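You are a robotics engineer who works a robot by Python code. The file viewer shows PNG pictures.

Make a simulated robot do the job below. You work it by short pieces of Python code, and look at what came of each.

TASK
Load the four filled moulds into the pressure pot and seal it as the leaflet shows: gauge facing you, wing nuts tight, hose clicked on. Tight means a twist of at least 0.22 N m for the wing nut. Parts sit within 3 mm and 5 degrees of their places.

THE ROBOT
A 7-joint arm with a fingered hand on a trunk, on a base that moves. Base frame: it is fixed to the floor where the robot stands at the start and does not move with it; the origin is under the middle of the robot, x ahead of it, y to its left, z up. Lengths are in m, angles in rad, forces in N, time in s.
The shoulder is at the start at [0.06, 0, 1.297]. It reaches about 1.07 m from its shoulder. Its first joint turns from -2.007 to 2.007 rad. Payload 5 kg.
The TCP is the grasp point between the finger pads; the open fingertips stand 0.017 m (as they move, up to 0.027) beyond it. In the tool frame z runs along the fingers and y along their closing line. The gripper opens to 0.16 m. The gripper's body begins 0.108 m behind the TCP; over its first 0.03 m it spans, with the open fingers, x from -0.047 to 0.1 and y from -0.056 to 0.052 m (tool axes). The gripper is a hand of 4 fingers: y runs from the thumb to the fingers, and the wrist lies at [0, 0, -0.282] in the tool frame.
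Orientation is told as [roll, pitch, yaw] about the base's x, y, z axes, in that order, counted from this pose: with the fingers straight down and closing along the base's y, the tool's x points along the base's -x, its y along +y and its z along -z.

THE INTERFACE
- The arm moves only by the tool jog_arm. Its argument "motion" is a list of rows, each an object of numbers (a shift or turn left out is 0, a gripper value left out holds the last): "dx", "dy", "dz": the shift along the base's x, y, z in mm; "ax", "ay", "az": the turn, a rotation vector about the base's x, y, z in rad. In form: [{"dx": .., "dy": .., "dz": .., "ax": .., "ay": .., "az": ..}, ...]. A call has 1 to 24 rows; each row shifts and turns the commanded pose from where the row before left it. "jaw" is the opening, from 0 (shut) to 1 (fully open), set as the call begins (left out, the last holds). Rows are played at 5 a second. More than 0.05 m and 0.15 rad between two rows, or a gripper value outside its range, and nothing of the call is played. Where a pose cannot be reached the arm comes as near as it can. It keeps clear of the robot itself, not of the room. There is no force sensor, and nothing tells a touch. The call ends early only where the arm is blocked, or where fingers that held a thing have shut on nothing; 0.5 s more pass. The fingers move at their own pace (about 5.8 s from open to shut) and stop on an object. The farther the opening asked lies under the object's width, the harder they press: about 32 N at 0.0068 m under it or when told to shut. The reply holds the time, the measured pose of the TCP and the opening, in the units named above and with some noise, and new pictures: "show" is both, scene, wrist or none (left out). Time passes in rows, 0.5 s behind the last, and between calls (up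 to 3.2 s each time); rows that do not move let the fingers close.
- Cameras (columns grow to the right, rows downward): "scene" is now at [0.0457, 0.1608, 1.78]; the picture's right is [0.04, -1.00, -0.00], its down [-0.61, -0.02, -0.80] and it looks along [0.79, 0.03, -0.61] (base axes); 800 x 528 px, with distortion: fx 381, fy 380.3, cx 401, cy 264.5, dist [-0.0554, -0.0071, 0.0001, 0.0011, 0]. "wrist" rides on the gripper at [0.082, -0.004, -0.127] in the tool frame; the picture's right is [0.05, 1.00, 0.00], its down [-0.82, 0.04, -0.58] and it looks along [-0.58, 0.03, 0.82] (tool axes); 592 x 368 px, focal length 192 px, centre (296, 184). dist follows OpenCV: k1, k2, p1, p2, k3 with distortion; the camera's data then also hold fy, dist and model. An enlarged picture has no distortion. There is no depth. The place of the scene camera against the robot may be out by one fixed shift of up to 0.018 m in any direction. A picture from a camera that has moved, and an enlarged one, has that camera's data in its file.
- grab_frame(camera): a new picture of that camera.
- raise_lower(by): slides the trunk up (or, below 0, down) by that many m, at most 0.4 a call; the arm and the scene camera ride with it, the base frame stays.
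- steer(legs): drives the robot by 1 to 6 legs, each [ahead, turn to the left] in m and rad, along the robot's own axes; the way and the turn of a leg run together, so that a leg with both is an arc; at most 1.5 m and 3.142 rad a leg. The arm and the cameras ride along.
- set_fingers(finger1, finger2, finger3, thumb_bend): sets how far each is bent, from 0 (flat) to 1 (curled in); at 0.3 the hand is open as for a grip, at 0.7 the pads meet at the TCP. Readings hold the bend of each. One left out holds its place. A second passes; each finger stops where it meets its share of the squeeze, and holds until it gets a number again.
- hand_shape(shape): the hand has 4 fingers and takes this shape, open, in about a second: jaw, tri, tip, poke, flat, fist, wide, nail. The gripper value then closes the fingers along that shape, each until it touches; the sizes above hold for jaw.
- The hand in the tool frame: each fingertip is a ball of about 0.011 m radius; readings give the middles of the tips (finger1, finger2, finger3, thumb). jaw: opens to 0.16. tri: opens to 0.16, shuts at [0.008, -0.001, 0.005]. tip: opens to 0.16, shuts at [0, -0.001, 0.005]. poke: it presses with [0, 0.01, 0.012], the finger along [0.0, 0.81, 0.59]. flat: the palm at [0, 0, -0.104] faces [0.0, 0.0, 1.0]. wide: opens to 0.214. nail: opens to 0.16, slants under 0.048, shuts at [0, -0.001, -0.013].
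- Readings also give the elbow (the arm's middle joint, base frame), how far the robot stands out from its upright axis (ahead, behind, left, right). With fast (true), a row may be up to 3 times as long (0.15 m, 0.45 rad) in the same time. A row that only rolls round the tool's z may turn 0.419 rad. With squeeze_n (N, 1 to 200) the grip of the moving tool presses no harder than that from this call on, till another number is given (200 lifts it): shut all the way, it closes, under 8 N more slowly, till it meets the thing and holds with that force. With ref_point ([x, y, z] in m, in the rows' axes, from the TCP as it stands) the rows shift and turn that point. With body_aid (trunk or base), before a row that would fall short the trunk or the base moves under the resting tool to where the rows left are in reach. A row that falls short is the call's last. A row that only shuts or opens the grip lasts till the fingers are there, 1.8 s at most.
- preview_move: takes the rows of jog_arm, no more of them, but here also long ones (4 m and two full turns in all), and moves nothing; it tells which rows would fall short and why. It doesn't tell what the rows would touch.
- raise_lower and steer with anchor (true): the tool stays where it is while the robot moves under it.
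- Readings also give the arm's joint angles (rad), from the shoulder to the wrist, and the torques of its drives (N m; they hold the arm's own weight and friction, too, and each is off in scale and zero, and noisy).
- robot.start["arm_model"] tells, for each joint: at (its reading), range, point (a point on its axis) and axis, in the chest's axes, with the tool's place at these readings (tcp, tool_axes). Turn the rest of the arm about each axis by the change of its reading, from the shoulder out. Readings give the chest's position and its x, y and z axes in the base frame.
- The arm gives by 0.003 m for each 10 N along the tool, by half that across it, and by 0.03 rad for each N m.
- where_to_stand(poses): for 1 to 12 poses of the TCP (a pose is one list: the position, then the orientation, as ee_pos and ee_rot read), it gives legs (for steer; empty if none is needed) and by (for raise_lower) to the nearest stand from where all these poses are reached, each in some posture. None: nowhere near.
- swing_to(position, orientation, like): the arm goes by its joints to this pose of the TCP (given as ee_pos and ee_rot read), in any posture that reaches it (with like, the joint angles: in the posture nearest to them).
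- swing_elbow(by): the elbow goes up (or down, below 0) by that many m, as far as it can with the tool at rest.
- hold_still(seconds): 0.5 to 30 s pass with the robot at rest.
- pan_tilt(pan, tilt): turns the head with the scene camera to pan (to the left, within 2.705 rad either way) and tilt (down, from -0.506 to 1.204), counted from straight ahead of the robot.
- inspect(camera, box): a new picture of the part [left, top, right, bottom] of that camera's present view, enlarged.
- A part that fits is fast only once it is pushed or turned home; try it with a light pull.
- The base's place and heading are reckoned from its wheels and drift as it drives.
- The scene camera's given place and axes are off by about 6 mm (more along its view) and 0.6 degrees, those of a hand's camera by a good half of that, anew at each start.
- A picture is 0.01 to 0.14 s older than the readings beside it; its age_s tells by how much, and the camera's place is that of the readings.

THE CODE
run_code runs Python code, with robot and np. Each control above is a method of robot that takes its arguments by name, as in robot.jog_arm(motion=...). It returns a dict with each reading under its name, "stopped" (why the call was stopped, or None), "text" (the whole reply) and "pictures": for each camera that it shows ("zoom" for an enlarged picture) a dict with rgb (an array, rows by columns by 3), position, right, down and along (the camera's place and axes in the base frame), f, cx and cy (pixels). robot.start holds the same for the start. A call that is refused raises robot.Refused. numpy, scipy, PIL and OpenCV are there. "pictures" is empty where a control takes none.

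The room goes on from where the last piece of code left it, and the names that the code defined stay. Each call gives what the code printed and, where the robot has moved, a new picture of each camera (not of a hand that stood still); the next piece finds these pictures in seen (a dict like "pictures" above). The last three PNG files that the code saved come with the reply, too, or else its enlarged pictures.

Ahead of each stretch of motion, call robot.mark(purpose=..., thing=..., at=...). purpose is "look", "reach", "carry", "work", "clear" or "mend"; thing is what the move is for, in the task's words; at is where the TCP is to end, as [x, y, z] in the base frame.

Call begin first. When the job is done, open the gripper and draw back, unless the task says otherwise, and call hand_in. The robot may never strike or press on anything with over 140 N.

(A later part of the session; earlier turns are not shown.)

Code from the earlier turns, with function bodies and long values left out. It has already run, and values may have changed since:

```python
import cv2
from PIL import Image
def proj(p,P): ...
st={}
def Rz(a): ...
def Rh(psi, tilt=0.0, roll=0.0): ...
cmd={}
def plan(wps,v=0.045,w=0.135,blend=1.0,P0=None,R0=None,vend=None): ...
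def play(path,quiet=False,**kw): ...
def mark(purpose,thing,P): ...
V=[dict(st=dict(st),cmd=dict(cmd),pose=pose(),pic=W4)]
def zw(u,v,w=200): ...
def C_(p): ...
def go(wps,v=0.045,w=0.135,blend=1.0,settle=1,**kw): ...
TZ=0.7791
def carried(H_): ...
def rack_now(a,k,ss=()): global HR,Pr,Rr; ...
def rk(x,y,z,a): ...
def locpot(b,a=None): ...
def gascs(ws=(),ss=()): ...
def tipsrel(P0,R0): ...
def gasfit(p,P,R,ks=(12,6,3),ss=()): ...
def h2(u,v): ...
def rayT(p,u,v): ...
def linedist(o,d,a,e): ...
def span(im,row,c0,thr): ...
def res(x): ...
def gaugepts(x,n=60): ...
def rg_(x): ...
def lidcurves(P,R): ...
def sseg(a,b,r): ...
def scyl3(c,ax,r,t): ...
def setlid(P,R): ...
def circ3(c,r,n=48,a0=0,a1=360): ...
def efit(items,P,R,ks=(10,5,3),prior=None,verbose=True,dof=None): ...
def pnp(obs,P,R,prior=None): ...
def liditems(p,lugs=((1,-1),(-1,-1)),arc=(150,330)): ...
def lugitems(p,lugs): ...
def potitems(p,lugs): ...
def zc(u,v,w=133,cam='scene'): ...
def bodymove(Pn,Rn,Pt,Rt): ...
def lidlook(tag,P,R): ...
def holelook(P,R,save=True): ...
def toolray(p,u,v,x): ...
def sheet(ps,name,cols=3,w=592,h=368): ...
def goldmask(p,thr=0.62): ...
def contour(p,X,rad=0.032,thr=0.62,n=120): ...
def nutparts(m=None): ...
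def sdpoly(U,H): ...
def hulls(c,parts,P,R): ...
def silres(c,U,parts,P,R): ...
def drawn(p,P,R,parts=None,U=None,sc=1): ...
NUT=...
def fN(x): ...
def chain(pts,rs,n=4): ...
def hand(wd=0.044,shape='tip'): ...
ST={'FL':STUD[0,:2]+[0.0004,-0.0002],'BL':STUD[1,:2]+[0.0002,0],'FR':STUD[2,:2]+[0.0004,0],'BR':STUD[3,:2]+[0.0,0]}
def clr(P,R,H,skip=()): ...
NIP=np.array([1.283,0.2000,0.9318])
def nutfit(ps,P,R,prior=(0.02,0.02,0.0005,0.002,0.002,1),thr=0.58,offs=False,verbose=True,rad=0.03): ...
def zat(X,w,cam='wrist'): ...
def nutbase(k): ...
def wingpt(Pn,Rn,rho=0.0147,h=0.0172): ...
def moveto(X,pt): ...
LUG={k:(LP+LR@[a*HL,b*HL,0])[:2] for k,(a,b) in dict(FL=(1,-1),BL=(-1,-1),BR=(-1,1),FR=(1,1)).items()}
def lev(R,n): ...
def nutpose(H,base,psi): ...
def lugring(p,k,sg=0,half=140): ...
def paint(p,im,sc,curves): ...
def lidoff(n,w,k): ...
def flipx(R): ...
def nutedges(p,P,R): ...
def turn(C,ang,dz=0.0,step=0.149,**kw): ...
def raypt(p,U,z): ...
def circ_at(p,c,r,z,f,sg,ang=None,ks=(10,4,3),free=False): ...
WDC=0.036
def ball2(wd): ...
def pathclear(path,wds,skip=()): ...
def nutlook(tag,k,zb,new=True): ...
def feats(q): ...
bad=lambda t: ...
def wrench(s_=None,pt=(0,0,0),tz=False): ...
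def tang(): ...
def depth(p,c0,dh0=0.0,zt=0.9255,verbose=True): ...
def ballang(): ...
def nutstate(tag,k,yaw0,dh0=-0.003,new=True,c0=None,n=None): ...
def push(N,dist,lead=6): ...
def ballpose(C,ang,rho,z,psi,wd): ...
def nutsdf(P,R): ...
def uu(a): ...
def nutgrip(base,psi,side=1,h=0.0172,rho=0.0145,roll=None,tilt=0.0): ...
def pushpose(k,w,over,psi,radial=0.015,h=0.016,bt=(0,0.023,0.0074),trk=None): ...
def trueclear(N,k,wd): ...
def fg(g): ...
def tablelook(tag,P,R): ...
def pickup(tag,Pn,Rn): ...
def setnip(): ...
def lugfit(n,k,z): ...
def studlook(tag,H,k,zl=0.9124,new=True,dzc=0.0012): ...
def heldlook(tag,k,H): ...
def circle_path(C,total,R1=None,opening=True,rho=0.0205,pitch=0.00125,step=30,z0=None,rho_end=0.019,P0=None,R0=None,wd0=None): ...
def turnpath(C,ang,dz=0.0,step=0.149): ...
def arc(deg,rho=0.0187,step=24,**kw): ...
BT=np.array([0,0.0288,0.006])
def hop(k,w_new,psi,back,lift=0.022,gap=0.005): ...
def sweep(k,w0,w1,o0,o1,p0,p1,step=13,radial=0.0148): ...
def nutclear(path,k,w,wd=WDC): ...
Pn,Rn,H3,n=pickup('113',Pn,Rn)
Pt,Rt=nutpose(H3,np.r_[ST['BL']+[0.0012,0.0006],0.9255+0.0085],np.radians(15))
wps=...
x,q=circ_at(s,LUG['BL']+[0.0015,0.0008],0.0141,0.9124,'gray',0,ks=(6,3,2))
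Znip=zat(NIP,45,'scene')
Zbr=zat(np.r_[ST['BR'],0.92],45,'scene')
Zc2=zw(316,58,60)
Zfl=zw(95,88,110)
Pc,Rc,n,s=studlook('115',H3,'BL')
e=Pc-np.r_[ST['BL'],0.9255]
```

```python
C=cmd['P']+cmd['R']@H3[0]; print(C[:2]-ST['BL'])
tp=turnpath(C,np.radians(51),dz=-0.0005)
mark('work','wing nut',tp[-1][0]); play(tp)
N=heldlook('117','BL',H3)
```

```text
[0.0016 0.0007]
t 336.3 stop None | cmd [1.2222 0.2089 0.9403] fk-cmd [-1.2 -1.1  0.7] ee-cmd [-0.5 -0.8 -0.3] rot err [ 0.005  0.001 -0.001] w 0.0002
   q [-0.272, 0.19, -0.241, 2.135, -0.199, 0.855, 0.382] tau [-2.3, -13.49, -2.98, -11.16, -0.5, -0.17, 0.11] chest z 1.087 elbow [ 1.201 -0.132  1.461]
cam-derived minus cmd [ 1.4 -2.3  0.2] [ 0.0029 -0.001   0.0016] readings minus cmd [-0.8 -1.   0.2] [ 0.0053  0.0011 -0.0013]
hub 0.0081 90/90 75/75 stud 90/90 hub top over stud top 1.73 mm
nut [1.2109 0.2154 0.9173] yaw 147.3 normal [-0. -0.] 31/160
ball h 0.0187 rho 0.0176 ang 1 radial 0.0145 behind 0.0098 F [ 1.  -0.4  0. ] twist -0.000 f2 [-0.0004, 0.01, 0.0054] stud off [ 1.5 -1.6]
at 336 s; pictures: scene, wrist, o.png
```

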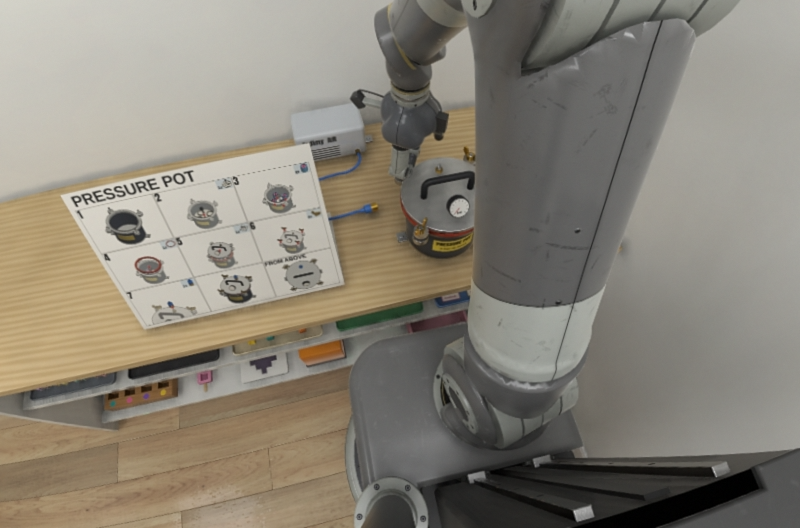

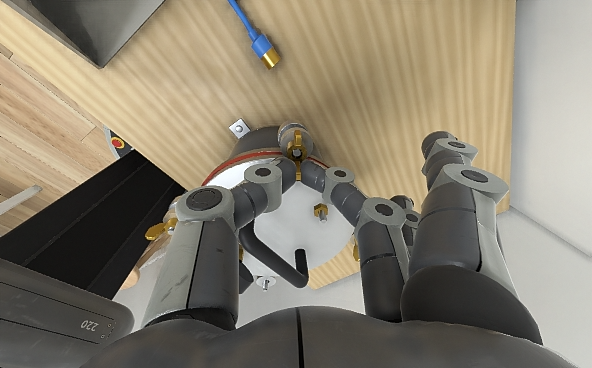

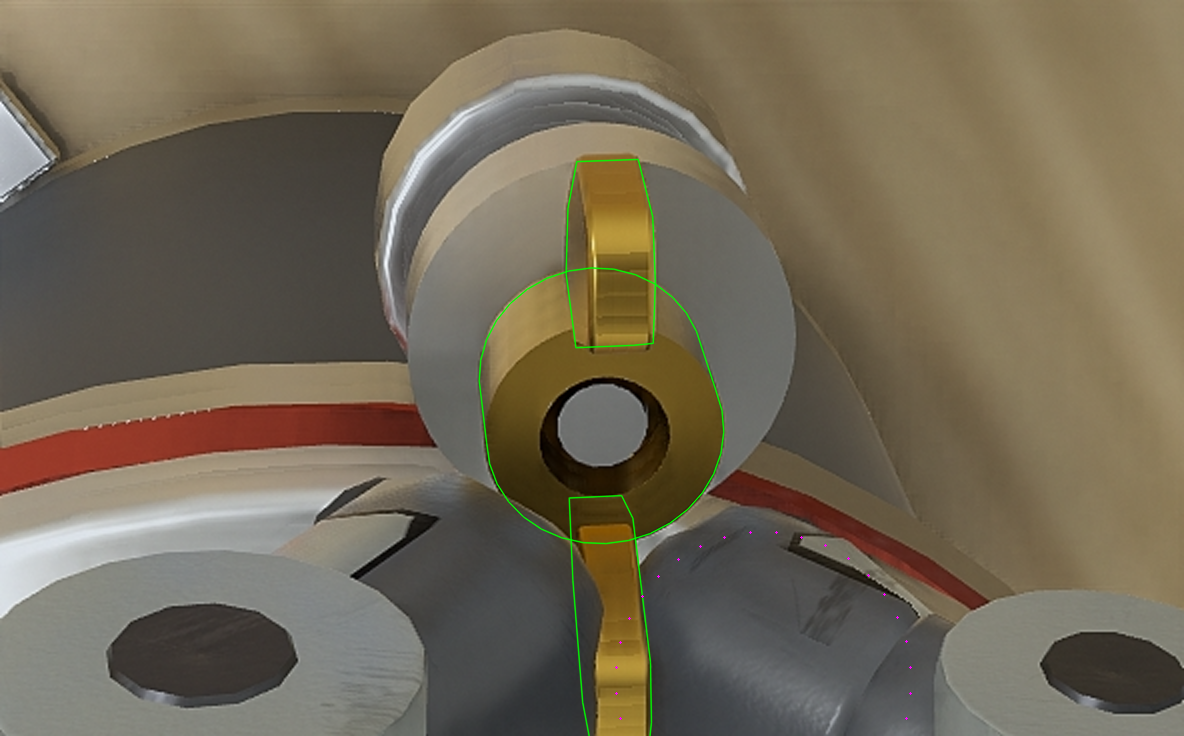

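```python
CC=ST['BL']+[0.0015,0.0002]; OFFW=np.array([0.001,-0.001]); R1=Rh(np.radians(-38),0,0)
path,wds,th0=circle_path(CC,41,R1,z0=0.9358,rho=0.0195,rho_end=0.0192); print(th0,len(path),wds)
mark('work','wing nut',path[-1][0]); play(path,jaw=WDC/0.16,squeeze_n=200)
print(st['fingertips'])
N=nutstate('118','BL',th0-41-30,0.0017)
```

```text
1.6804013314719906 6 [0.0055000000000000005, 0.011000000000000001, 0.0165, 0.022000000000000002, 0.027500000000000004, 0.033]
t 338.1 stop None | cmd [1.2093 0.1839 0.9419] fk-cmd [-0.9 -1.1 -0.4] ee-cmd [-1.  -1.  -0.3] rot err [-0.    -0.003  0.005] w 0.0386
   q [-0.276, 0.187, -0.232, 2.133, -0.202, 0.967, 0.368] tau [-1.55, -13.28, -2.06, -10.78, 0.1, 0.52, 0.15] chest z 1.087 elbow [ 1.199 -0.138  1.46 ]
[[0.0304, 0.1244, -0.0148], [0.0, 0.0321, 0.0071], [-0.0299, 0.1237, -0.0151], [-0.0002, -0.0302, 0.0039]]
cam-derived minus cmd [ 0.  -1.  -0.4] [-0.0017 -0.0028  0.0071] readings minus cmd [-1.  -1.  -0.3] [-0.0001 -0.0029  0.0048]
hub 0.0081 90/90 75/75 stud 90/90 hub top over stud top 1.70 mm
nut [1.2104 0.2149 0.917 ] yaw -65.4 normal [-0.  0.] 56/160
ball h 0.0175 rho 0.0191 ang -20 radial 0.0135 behind 0.0135 F [-1.2 -1.9  0.8] twist 0.028 f2 [0.0, 0.0321, 0.0071] stud off [ 1.  -2.1]
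at 339 s; pictures: scene, wrist, o.png
```

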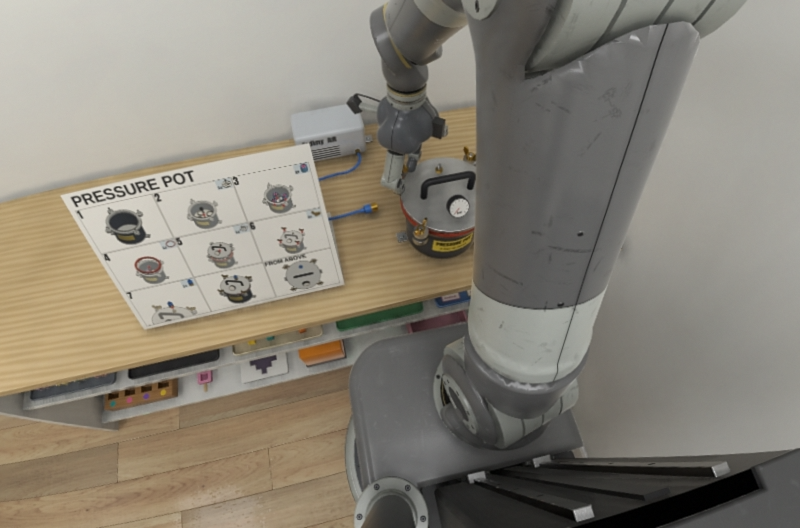

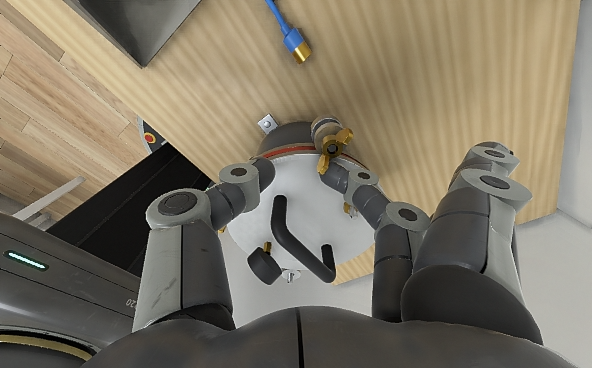

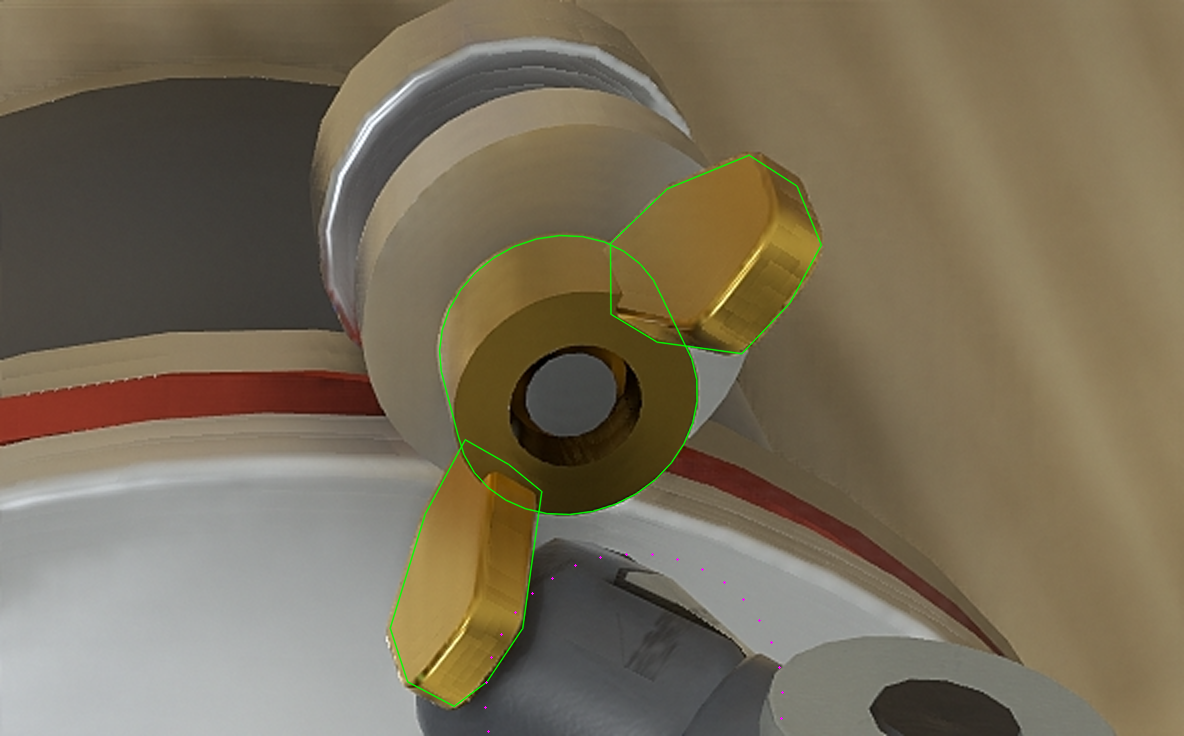

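```python
CC=ST['BL']+[0.0015,-0.0003]
path,wds,th0=circle_path(CC,690,opening=False,rho=0.0198,rho_end=0.0185); print(th0,len(path))
mark('work','wing nut',path[-1][0]); play(path)
N=nutstate('119','BL',th0-690-30,-0.0007)
```

```text
-33.60433870892029 24
t 344.0 stop None | cmd [1.212  0.1932 0.9395] fk-cmd [-1.3  0.  -1.7] ee-cmd [-1.8 -1.1 -3.2] rot err [ 0.001 -0.002  0.004] w 0.0392
   q [-0.291, 0.216, -0.258, 2.108, -0.183, 0.962, 0.351] tau [-2.57, -14.38, -1.88, -10.39, -0.09, 0.47, 0.03] chest z 1.0869 elbow [ 1.196 -0.124  1.457]
cam-derived minus cmd [-0.5 -0.5 -3.2] [-0.0011 -0.0004  0.0048] readings minus cmd [-1.6 -0.5 -2.5] [ 0.0005 -0.0019  0.0035]
hub 0.0081 90/90 79/79 stud 90/90 hub top over stud top -0.52 mm
nut [1.2108 0.2148 0.9146] yaw -39.0 normal [-0. -0.] 37/160
ball h 0.0151 rho 0.0206 ang 10 radial 0.0136 behind 0.0155 F [-1.1 -1.9  1.2] twist 0.030 f2 [-0.0003, 0.0328, 0.0071] stud off [ 1.4 -2.1]
at 345 s; pictures: scene, wrist, o.png
```

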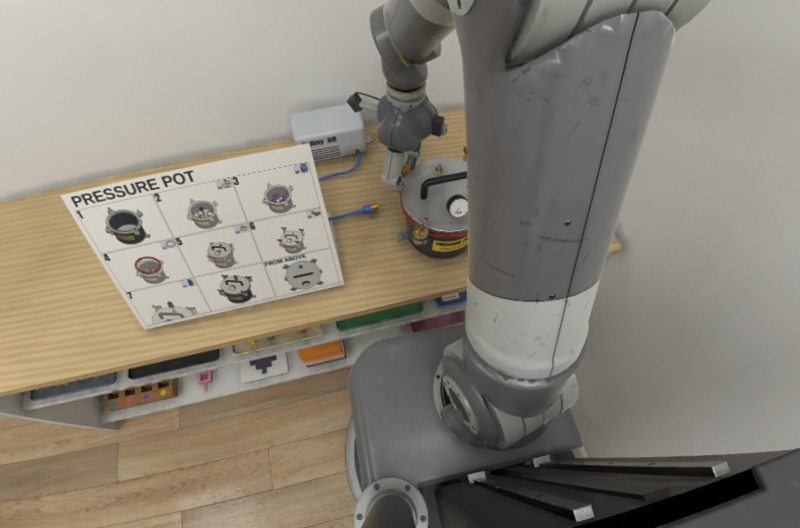

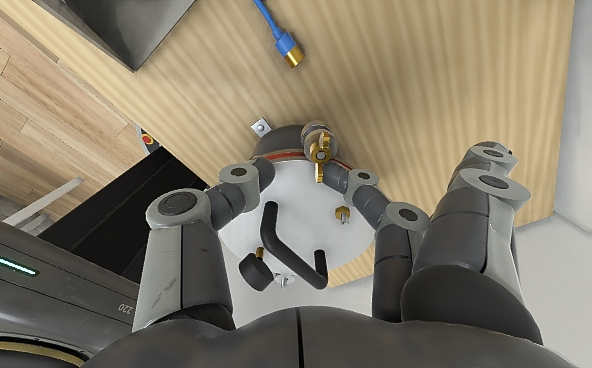

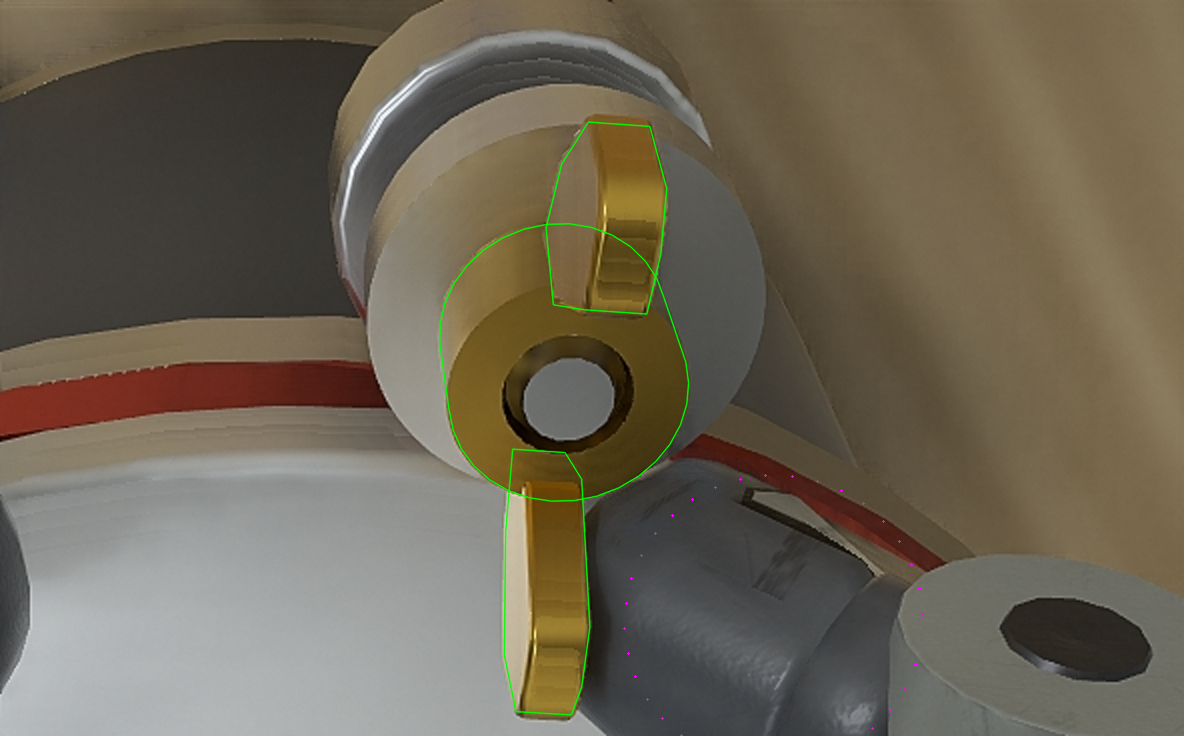

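```python
path,wds,th0=circle_path(CC,660,opening=False,rho=0.0195,rho_end=0.0185,pitch=0.0005); print(th0,len(path))
mark('work','wing nut',path[-1][0]); play(path)
N=nutstate('120','BL',th0-660-35,-0.0028); trueclear(N,'BL',WDC)
```

```text
-3.6043387089202508 23
t 349.9 stop None | cmd [1.2038 0.2098 0.9385] fk-cmd [-1.6 -1.6 -1.6] ee-cmd [-1.1 -2.3 -1.1] rot err [-0.    -0.001  0.005] w 0.0383
   q [-0.283, 0.251, -0.234, 2.061, -0.183, 0.979, 0.361] tau [-1.46, -15.19, -3.27, -11.2, -0.51, 0.18, 0.13] chest z 1.0869 elbow [ 1.195 -0.107  1.453]
cam-derived minus cmd [-0.8 -2.8 -2.4] [-0.0008  0.0001  0.0069] readings minus cmd [-1.4 -1.9 -1.4] [-0.0003 -0.0014  0.0048]
hub 0.0081 57/57 78/78 stud 90/90 hub top over stud top -2.87 mm
nut [1.2113 0.2142 0.9125] yaw 26.4 normal [-0. -0.] 75/160
ball h 0.0165 rho 0.0235 ang 59 radial 0.0198 behind 0.0127 F [ 1.2 -1.2  1.4] twist 0.032 f2 [-0.0001, 0.0341, 0.0079] stud off [ 2.  -2.7]
[(7, 'lid', 'f2'), (20, 'gasket', 'th'), (26, 'pot', 'th'), (48, 'handle', 'th'), (54, 'nipple', 'f2'), (62, 'nutBR', 'f3')]
at 350 s; pictures: scene, wrist, o.png
```

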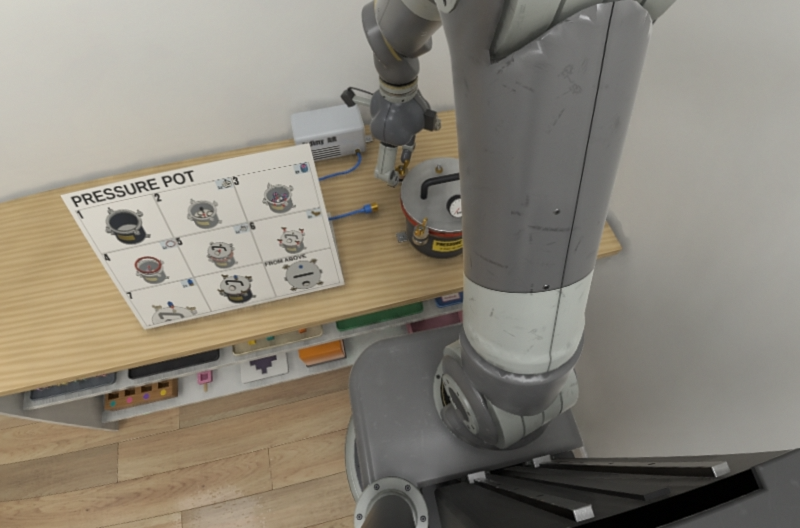

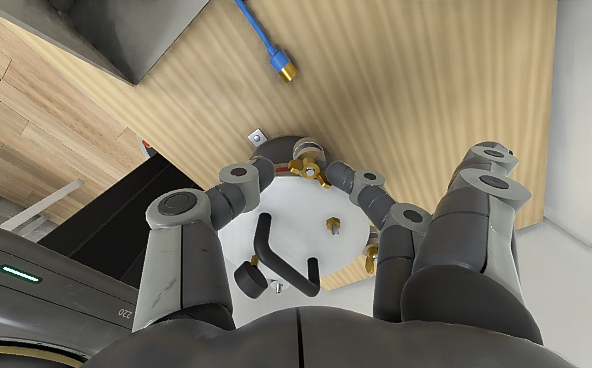

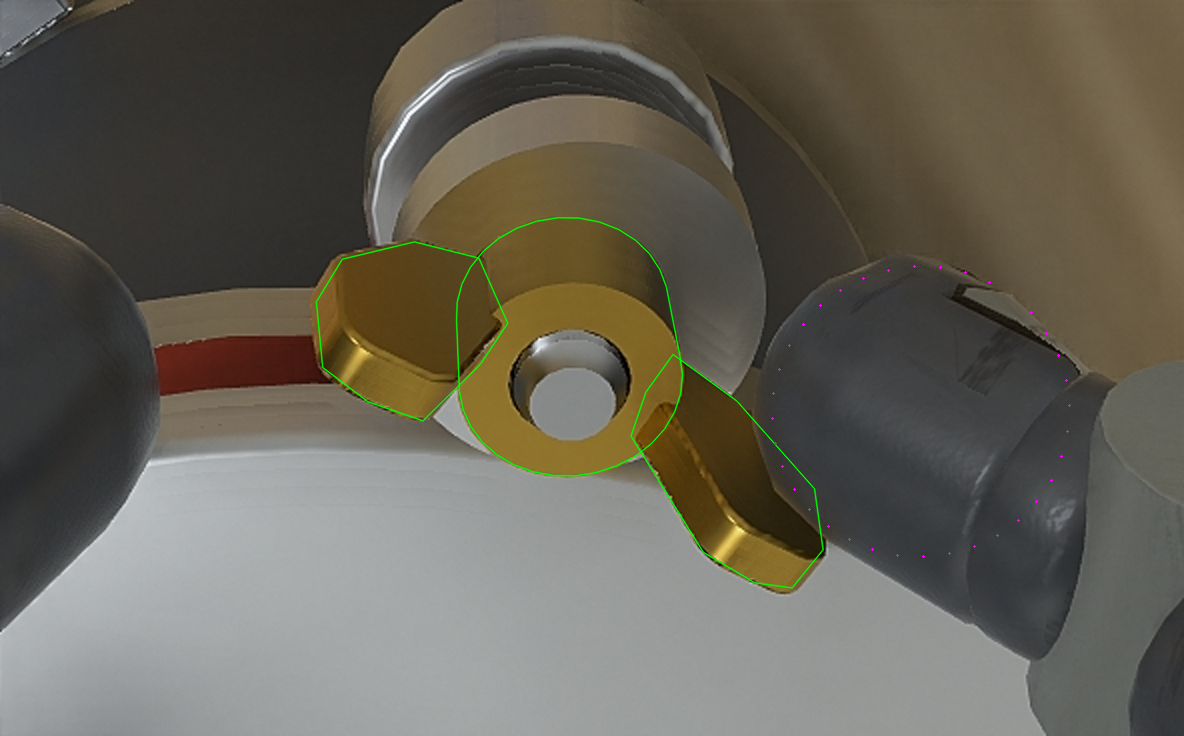

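```python
TRK=np.array((0.0022,-0.0007,0.0015)); OFFW=np.array((0.0015,-0.002))
sw=sweep('BL',26,-36,0.000,0.005,-38,-38)[1:]
pathclear(sw,[WDC]*len(sw),skip=('stBL',)); print((sw[0][0]-cmd['P']).round(4))
mark('work','wing nut',sw[-1][0]); play(sw)
N=nutstate('121','BL',-25,-0.003); trueclear(N,'BL',WDC)
```

```text
5 rows [(7, 'lid', 'f2', 2), (15, 'gasket', 'f2', 2), (20, 'pot', 'f2', 3), (30, 'handle', 'th', 4), (39, 'nipple', 'f2', 3)]
[ 0.0027 -0.0049 -0.002 ]
t 351.4 stop None | cmd [1.2082 0.1881 0.9365] fk-cmd [-0.1 -0.1  0.8] ee-cmd [-0.4 -1.1  1. ] rot err [ 0.002 -0.002  0.004] w 0.0381
   q [-0.281, 0.204, -0.239, 2.124, -0.19, 0.955, 0.367] tau [-2.88, -13.2, -2.46, -8.89, 0.09, 1.39, 0.13] chest z 1.0869 elbow [ 1.199 -0.127  1.458]
cam-derived minus cmd [ 1.2 -0.8  0.5] [ 0.0011 -0.0003  0.0056] readings minus cmd [-0.3 -0.6  0.9] [ 0.0021 -0.0018  0.004 ]
hub 0.0081 63/63 80/80 stud 90/90 hub top over stud top -3.14 mm
nut [1.2108 0.2138 0.9123] yaw -40.6 normal [-0.  0.] 37/160
ball h 0.0174 rho 0.0174 ang -6 radial 0.0143 behind 0.0099 F [-1.3 -5.4  1. ] twist 0.076 f2 [-0.0005, 0.0314, 0.0076] stud off [ 1.4 -3.2]
[(7, 'lid', 'f2'), (15, 'gasket', 'f2'), (20, 'pot', 'f2'), (32, 'handle', 'th'), (41, 'nipple', 'f2'), (44, 'nutBR', 'f3')]
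at 351 s; pictures: scene, wrist, o.png
```

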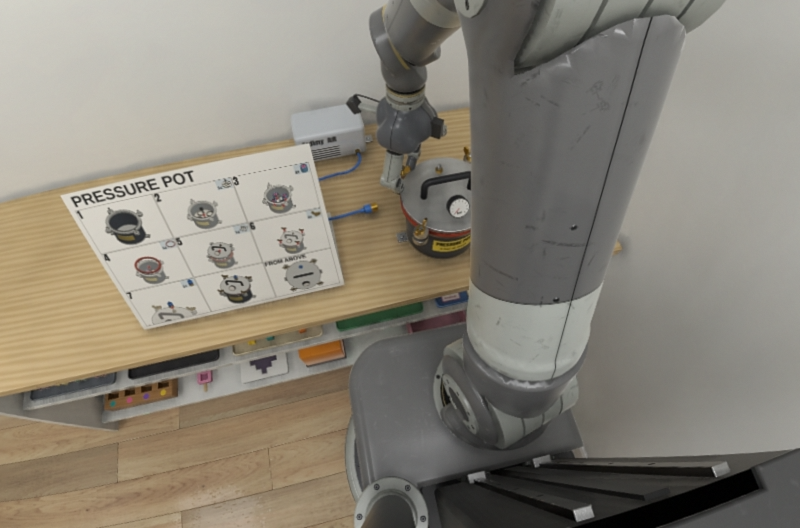

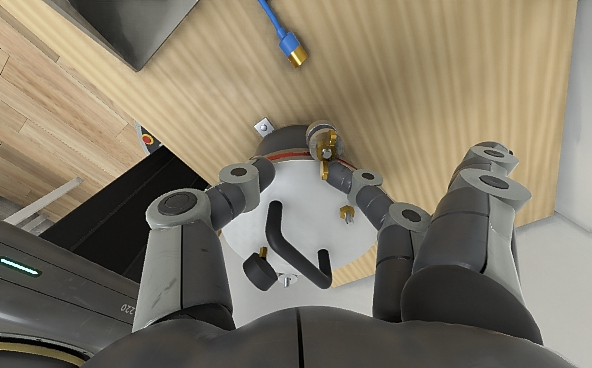

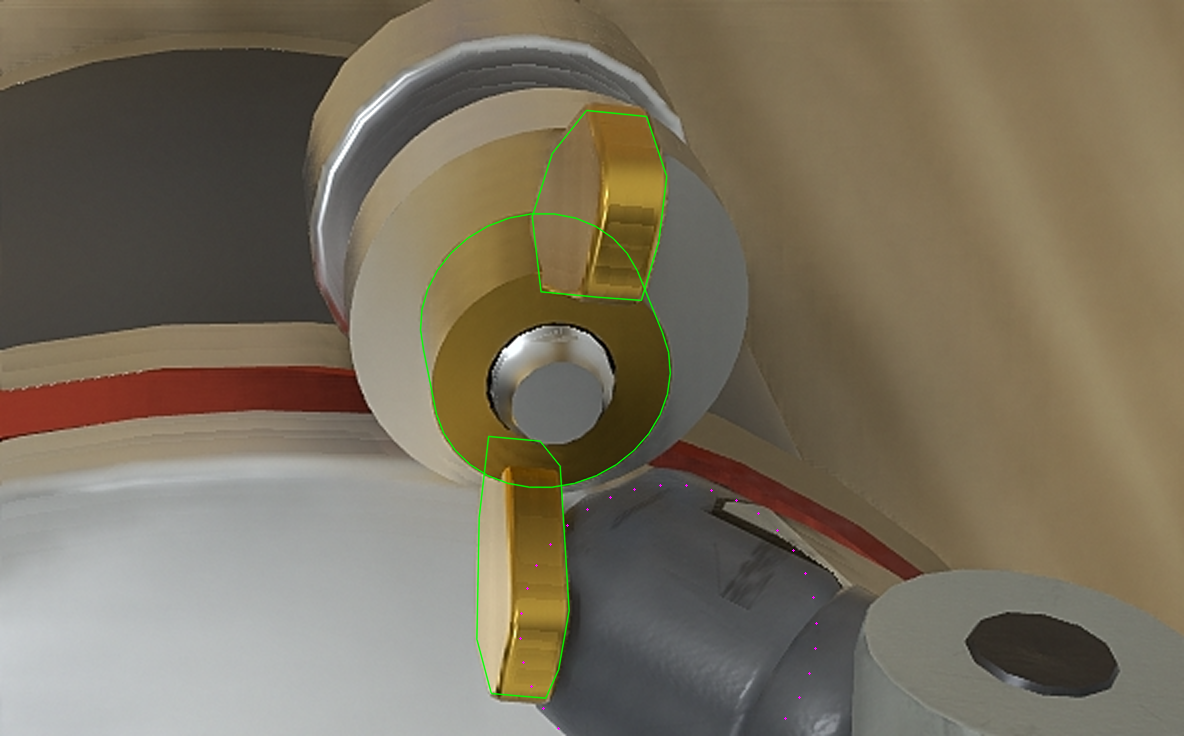

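```python
TRK=np.array((0.0015,-0.0015,0.001))
sw=sweep('BL',-36,-82,0.005,0.007,-38,-56)[1:]
pathclear(sw,[WDC]*len(sw),skip=('stBL',))
mark('work','wing nut',sw[-1][0]); play(sw)
def wingfind(n,k,dh=-0.003):
    best=None
    im=cv2.GaussianBlur(n['rgb'],(0,0),1).astype(float); g=((im[...,0]-im[...,2])/(im.max(2)+10)>0.55)&(im[...,1]>0.5*im[...,0])
    c=C_(n)
    for a in range(-90,90,3):
        X=np.array([np.r_[ST[k]+OFFW,0.9255+dh-0.0102+h]+r*uu(a) for r in(-0.018,-0.015,-0.012,0.012,0.015,0.018) for h in(0.013,0.017,0.02)])
        u=np.clip(proj(c,X).round().astype(int),0,[g.shape[1]-1,g.shape[0]-1]); sc=g[u[:,1],u[:,0]].mean()
        best=(best or [])+[(sc,a)]
    m=max(best)[0]; A=np.radians([2*a for sc,a in best if sc>=m-0.06]); return np.degrees(np.arctan2(np.sin(A).sum(),np.cos(A).sum()))/2
def nutnow(tag,k,dh=-0.003,wd=None):
    n=nutlook(tag,k,0,True); N=nutstate(tag,k,wingfind(n,k,dh),dh,n=n); trueclear(N,k,WDC if wd is None else wd); return N
N=nutnow('122','BL',-0.0032)
```

```text
4 rows [(7, 'lid', 'f2', 0), (14, 'gasket', 'f2', 0), (19, 'pot', 'f2', 0), (22, 'nutBR', 'f3', 3), (23, 'nipple', 'f3', 3), (35, 'handle', 'th', 0)]
t 352.7 stop None | cmd [1.1911 0.185  0.936 ] fk-cmd [2.7 0.8 1.8] ee-cmd [3.9 1.2 0.6] rot err [ 0.004 -0.002  0.001] w 0.0401
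   q [-0.342, 0.199, -0.267, 2.131, -0.185, 0.951, 0.714] tau [-6.55, -12.63, 1.63, -7.54, 2.12, 2.44, 0.09] chest z 1.087 elbow [ 1.191 -0.129  1.459]
cam-derived minus cmd [5.5 0.8 1.4] [ 0.0034 -0.0032  0.0035] readings minus cmd [3.3 1.  1.2] [ 0.004  -0.0023  0.0011]
hub 0.0081 61/61 78/78 stud 84/84 hub top over stud top -3.20 mm
nut [1.2098 0.2147 0.9121] yaw -64.1 normal [-0. -0.] 38/160
ball h 0.0186 rho 0.0163 ang -31 radial 0.0137 behind 0.0089 F [-10.6  -7.3  -0.6] twist 0.178 f2 [0.0007, 0.0352, 0.0067] stud off [ 0.5 -2.3]
[(7, 'lid', 'f2'), (15, 'gasket', 'f2'), (20, 'nutBR', 'f3'), (20, 'pot', 'f2'), (26, 'nipple', 'f3'), (38, 'stBR', 'f3')]
at 353 s; pictures: scene, wrist, o.png
```

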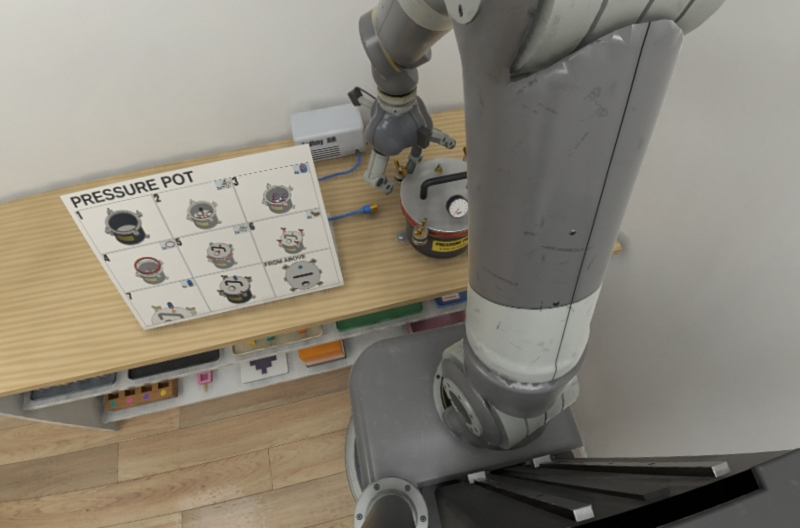

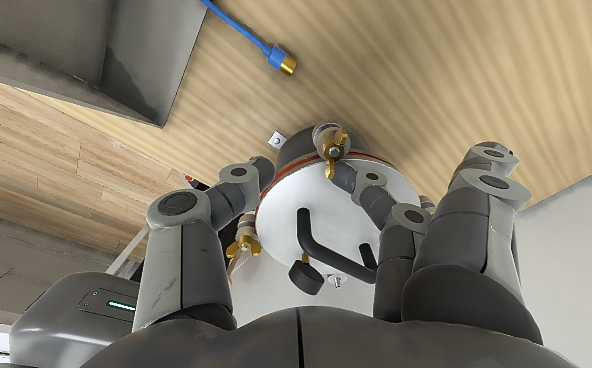

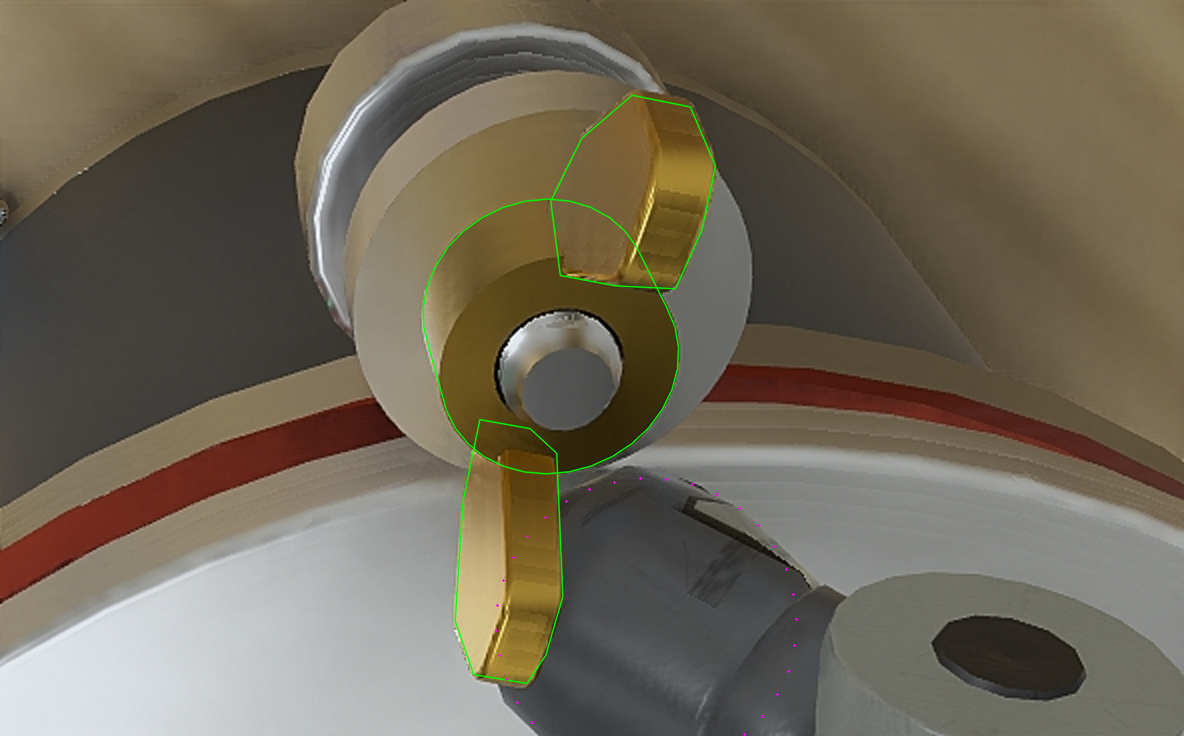

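```python
Pq,Rq=pushpose('BL',-86,0.0125,-60,radial=0.0148,h=0.016,bt=BT)
pq=plan([(Pq,Rq,0.004)],blend=0.3); pathclear(pq,[WDC]*len(pq),skip=('stBL',))
mark('work','wing nut',Pq); play(pq+[pq[-1]]*3)
N=nutnow('123','BL',-0.0033)
r=robot.grab_frame(camera='wrist'); print(r.keys())
```

```text
3 rows [(6, 'lid', 'f2', 0), (14, 'gasket', 'f2', 0), (16, 'nipple', 'f3', 2), (20, 'pot', 'f2', 0), (23, 'nutBR', 'f3', 0)]
t 354.4 stop None | cmd [1.1835 0.1861 0.9352] fk-cmd [7.4 1.2 1.5] ee-cmd [9.2 0.9 0.5] rot err [ 0.003 -0.014 -0.006] w 0.0382
   q [-0.363, 0.206, -0.276, 2.126, -0.195, 0.951, 0.812] tau [-10.82, -13.51, 6.64, -9.09, 4.02, 2.65, -0.13] chest z 1.087 elbow [ 1.189 -0.128  1.459]
cam-derived minus cmd [10.6  2.6  1.6] [ 0.0037 -0.0122 -0.0045] readings minus cmd [8.3 1.1 1. ] [ 0.0033 -0.0137 -0.0059]
hub 0.0081 65/65 76/76 stud 90/90 hub top over stud top -3.45 mm
nut [1.2102 0.2147 0.912 ] yaw -78.8 normal [-0.  0.] 35/160
ball h 0.0179 rho 0.0155 ang -47 radial 0.0132 behind 0.0082 F [-20.6  -6.1   0.1] twist 0.285 f2 [-0.0003, 0.0322, 0.0069] stud off [ 0.8 -2.3]
[(6, 'lid', 'f2'), (14, 'gasket', 'f2'), (19, 'nutBR', 'f3'), (19, 'pot', 'f2'), (23, 'nipple', 'f3'), (37, 'stBR', 'f3')]
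dict_keys(['stopped', 'text', 'taken', 'pictures'])
at 354 s; pictures: scene, wrist, o.png
```

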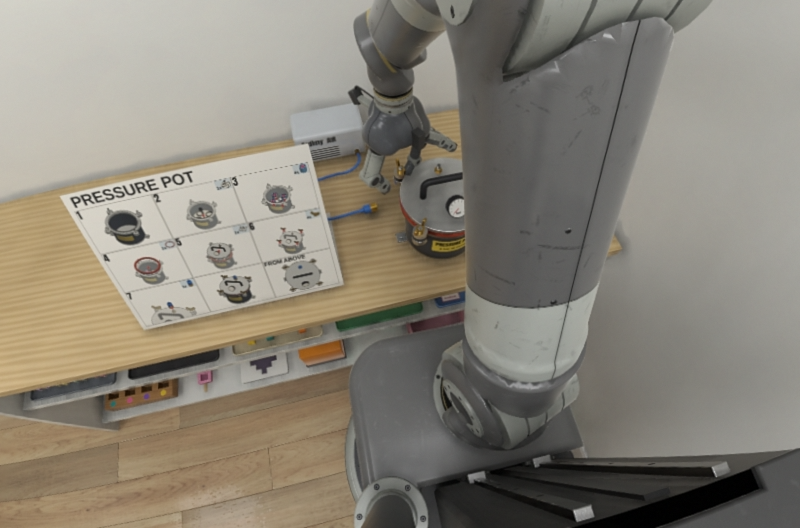

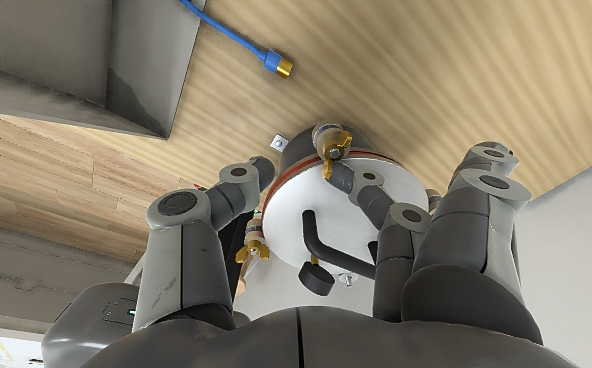

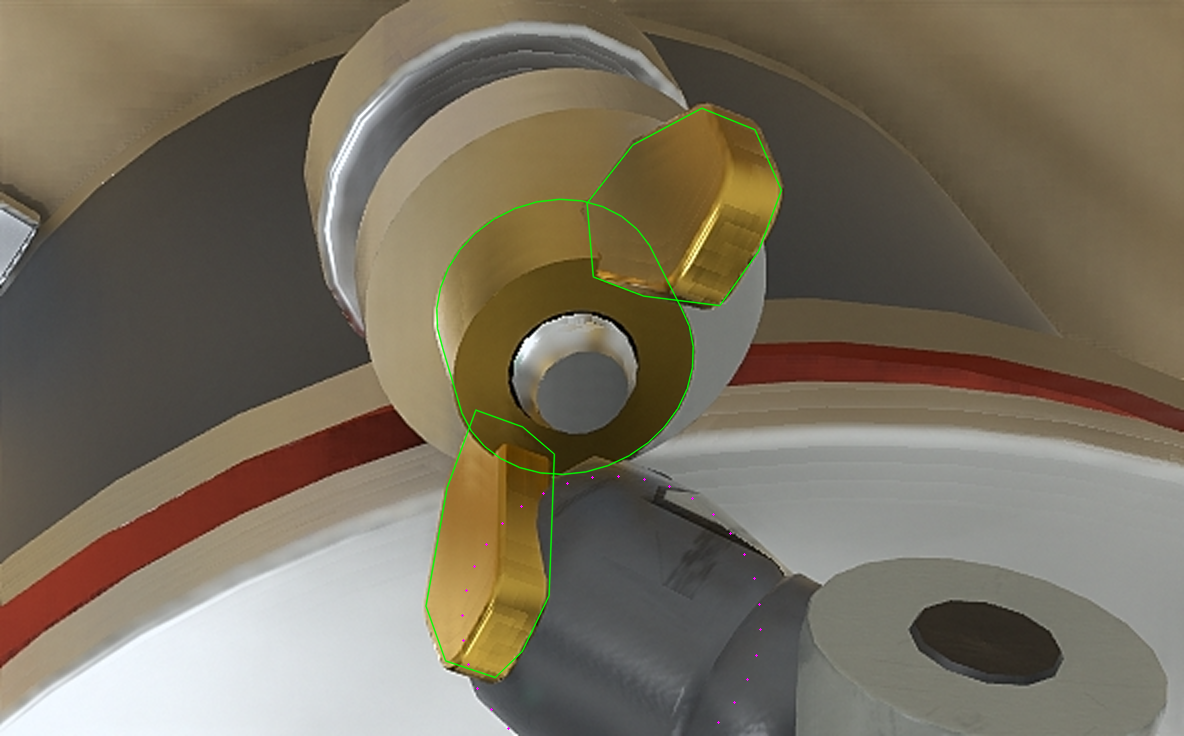

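```python
N=nutnow('124','BL',-0.0033)
Zs3=zc(335,145,130)
def boxitems(lo,hi):
    E=[]
    for a in range(3):
        o=[i for i in range(3) if i!=a]
        for x in(lo,hi):
            for y in(lo,hi):
                P=np.zeros((25,3));P[:,a]=np.linspace(lo[a],hi[a],25);P[:,o[0]]=x[o[0]];P[:,o[1]]=y[o[1]];E.append(P)
    return np.vstack(E)
BX=boxitems((1.0,0.412,TZ),(1.166,0.5,TZ+0.096))
print([ (i,v.get('name')) for i,v in enumerate(V)][-20:])
Image.fromarray(paint(Zs3,Zs3['rgb'].copy(),1,[(BX,(255,0,0))])).save('a.png')
v111=[v for v in V if v.get('name')=='111'][0]['pic']
Image.fromarray(paint(v111,drawn(v111,nutbase('C'),Rz(NUT['C'][2]),sc=3),3,[(BX,(255,0,0))])).save('b.png')
```

```text
cam-derived minus cmd [10.6  2.6  1.6] [ 0.0037 -0.0122 -0.0045] readings minus cmd [8.3 1.1 1. ] [ 0.0033 -0.0137 -0.0059]
hub 0.0081 63/63 76/76 stud 90/90 hub top over stud top -3.45 mm
nut [1.2102 0.2147 0.912 ] yaw -78.9 normal [0. 0.] 39/160
ball h 0.0179 rho 0.0155 ang -47 radial 0.0132 behind 0.0083 F [-20.6  -6.1   0.1] twist 0.285 f2 [-0.0003, 0.0322, 0.0069] stud off [ 0.8 -2.3]
[(6, 'lid', 'f2'), (14, 'gasket', 'f2'), (19, 'nutBR', 'f3'), (19, 'pot', 'f2'), (23, 'nipple', 'f3'), (37, 'stBR', 'f3')]
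[(103, '107'), (104, '108'), (105, '109'), (106, '110'), (107, '111'), (108, '111b'), (109, '112'), (110, '113'), (111, '113g'), (112, '114'), (113, '115'), (114, '116'), (115, '117'), (116, '118'), (117, '119'), (118, '120'), (119, '121'), (120, '122'), (121, '123'), (122, '124')]
at 354 s; pictures: o.png, a.png, b.png
```

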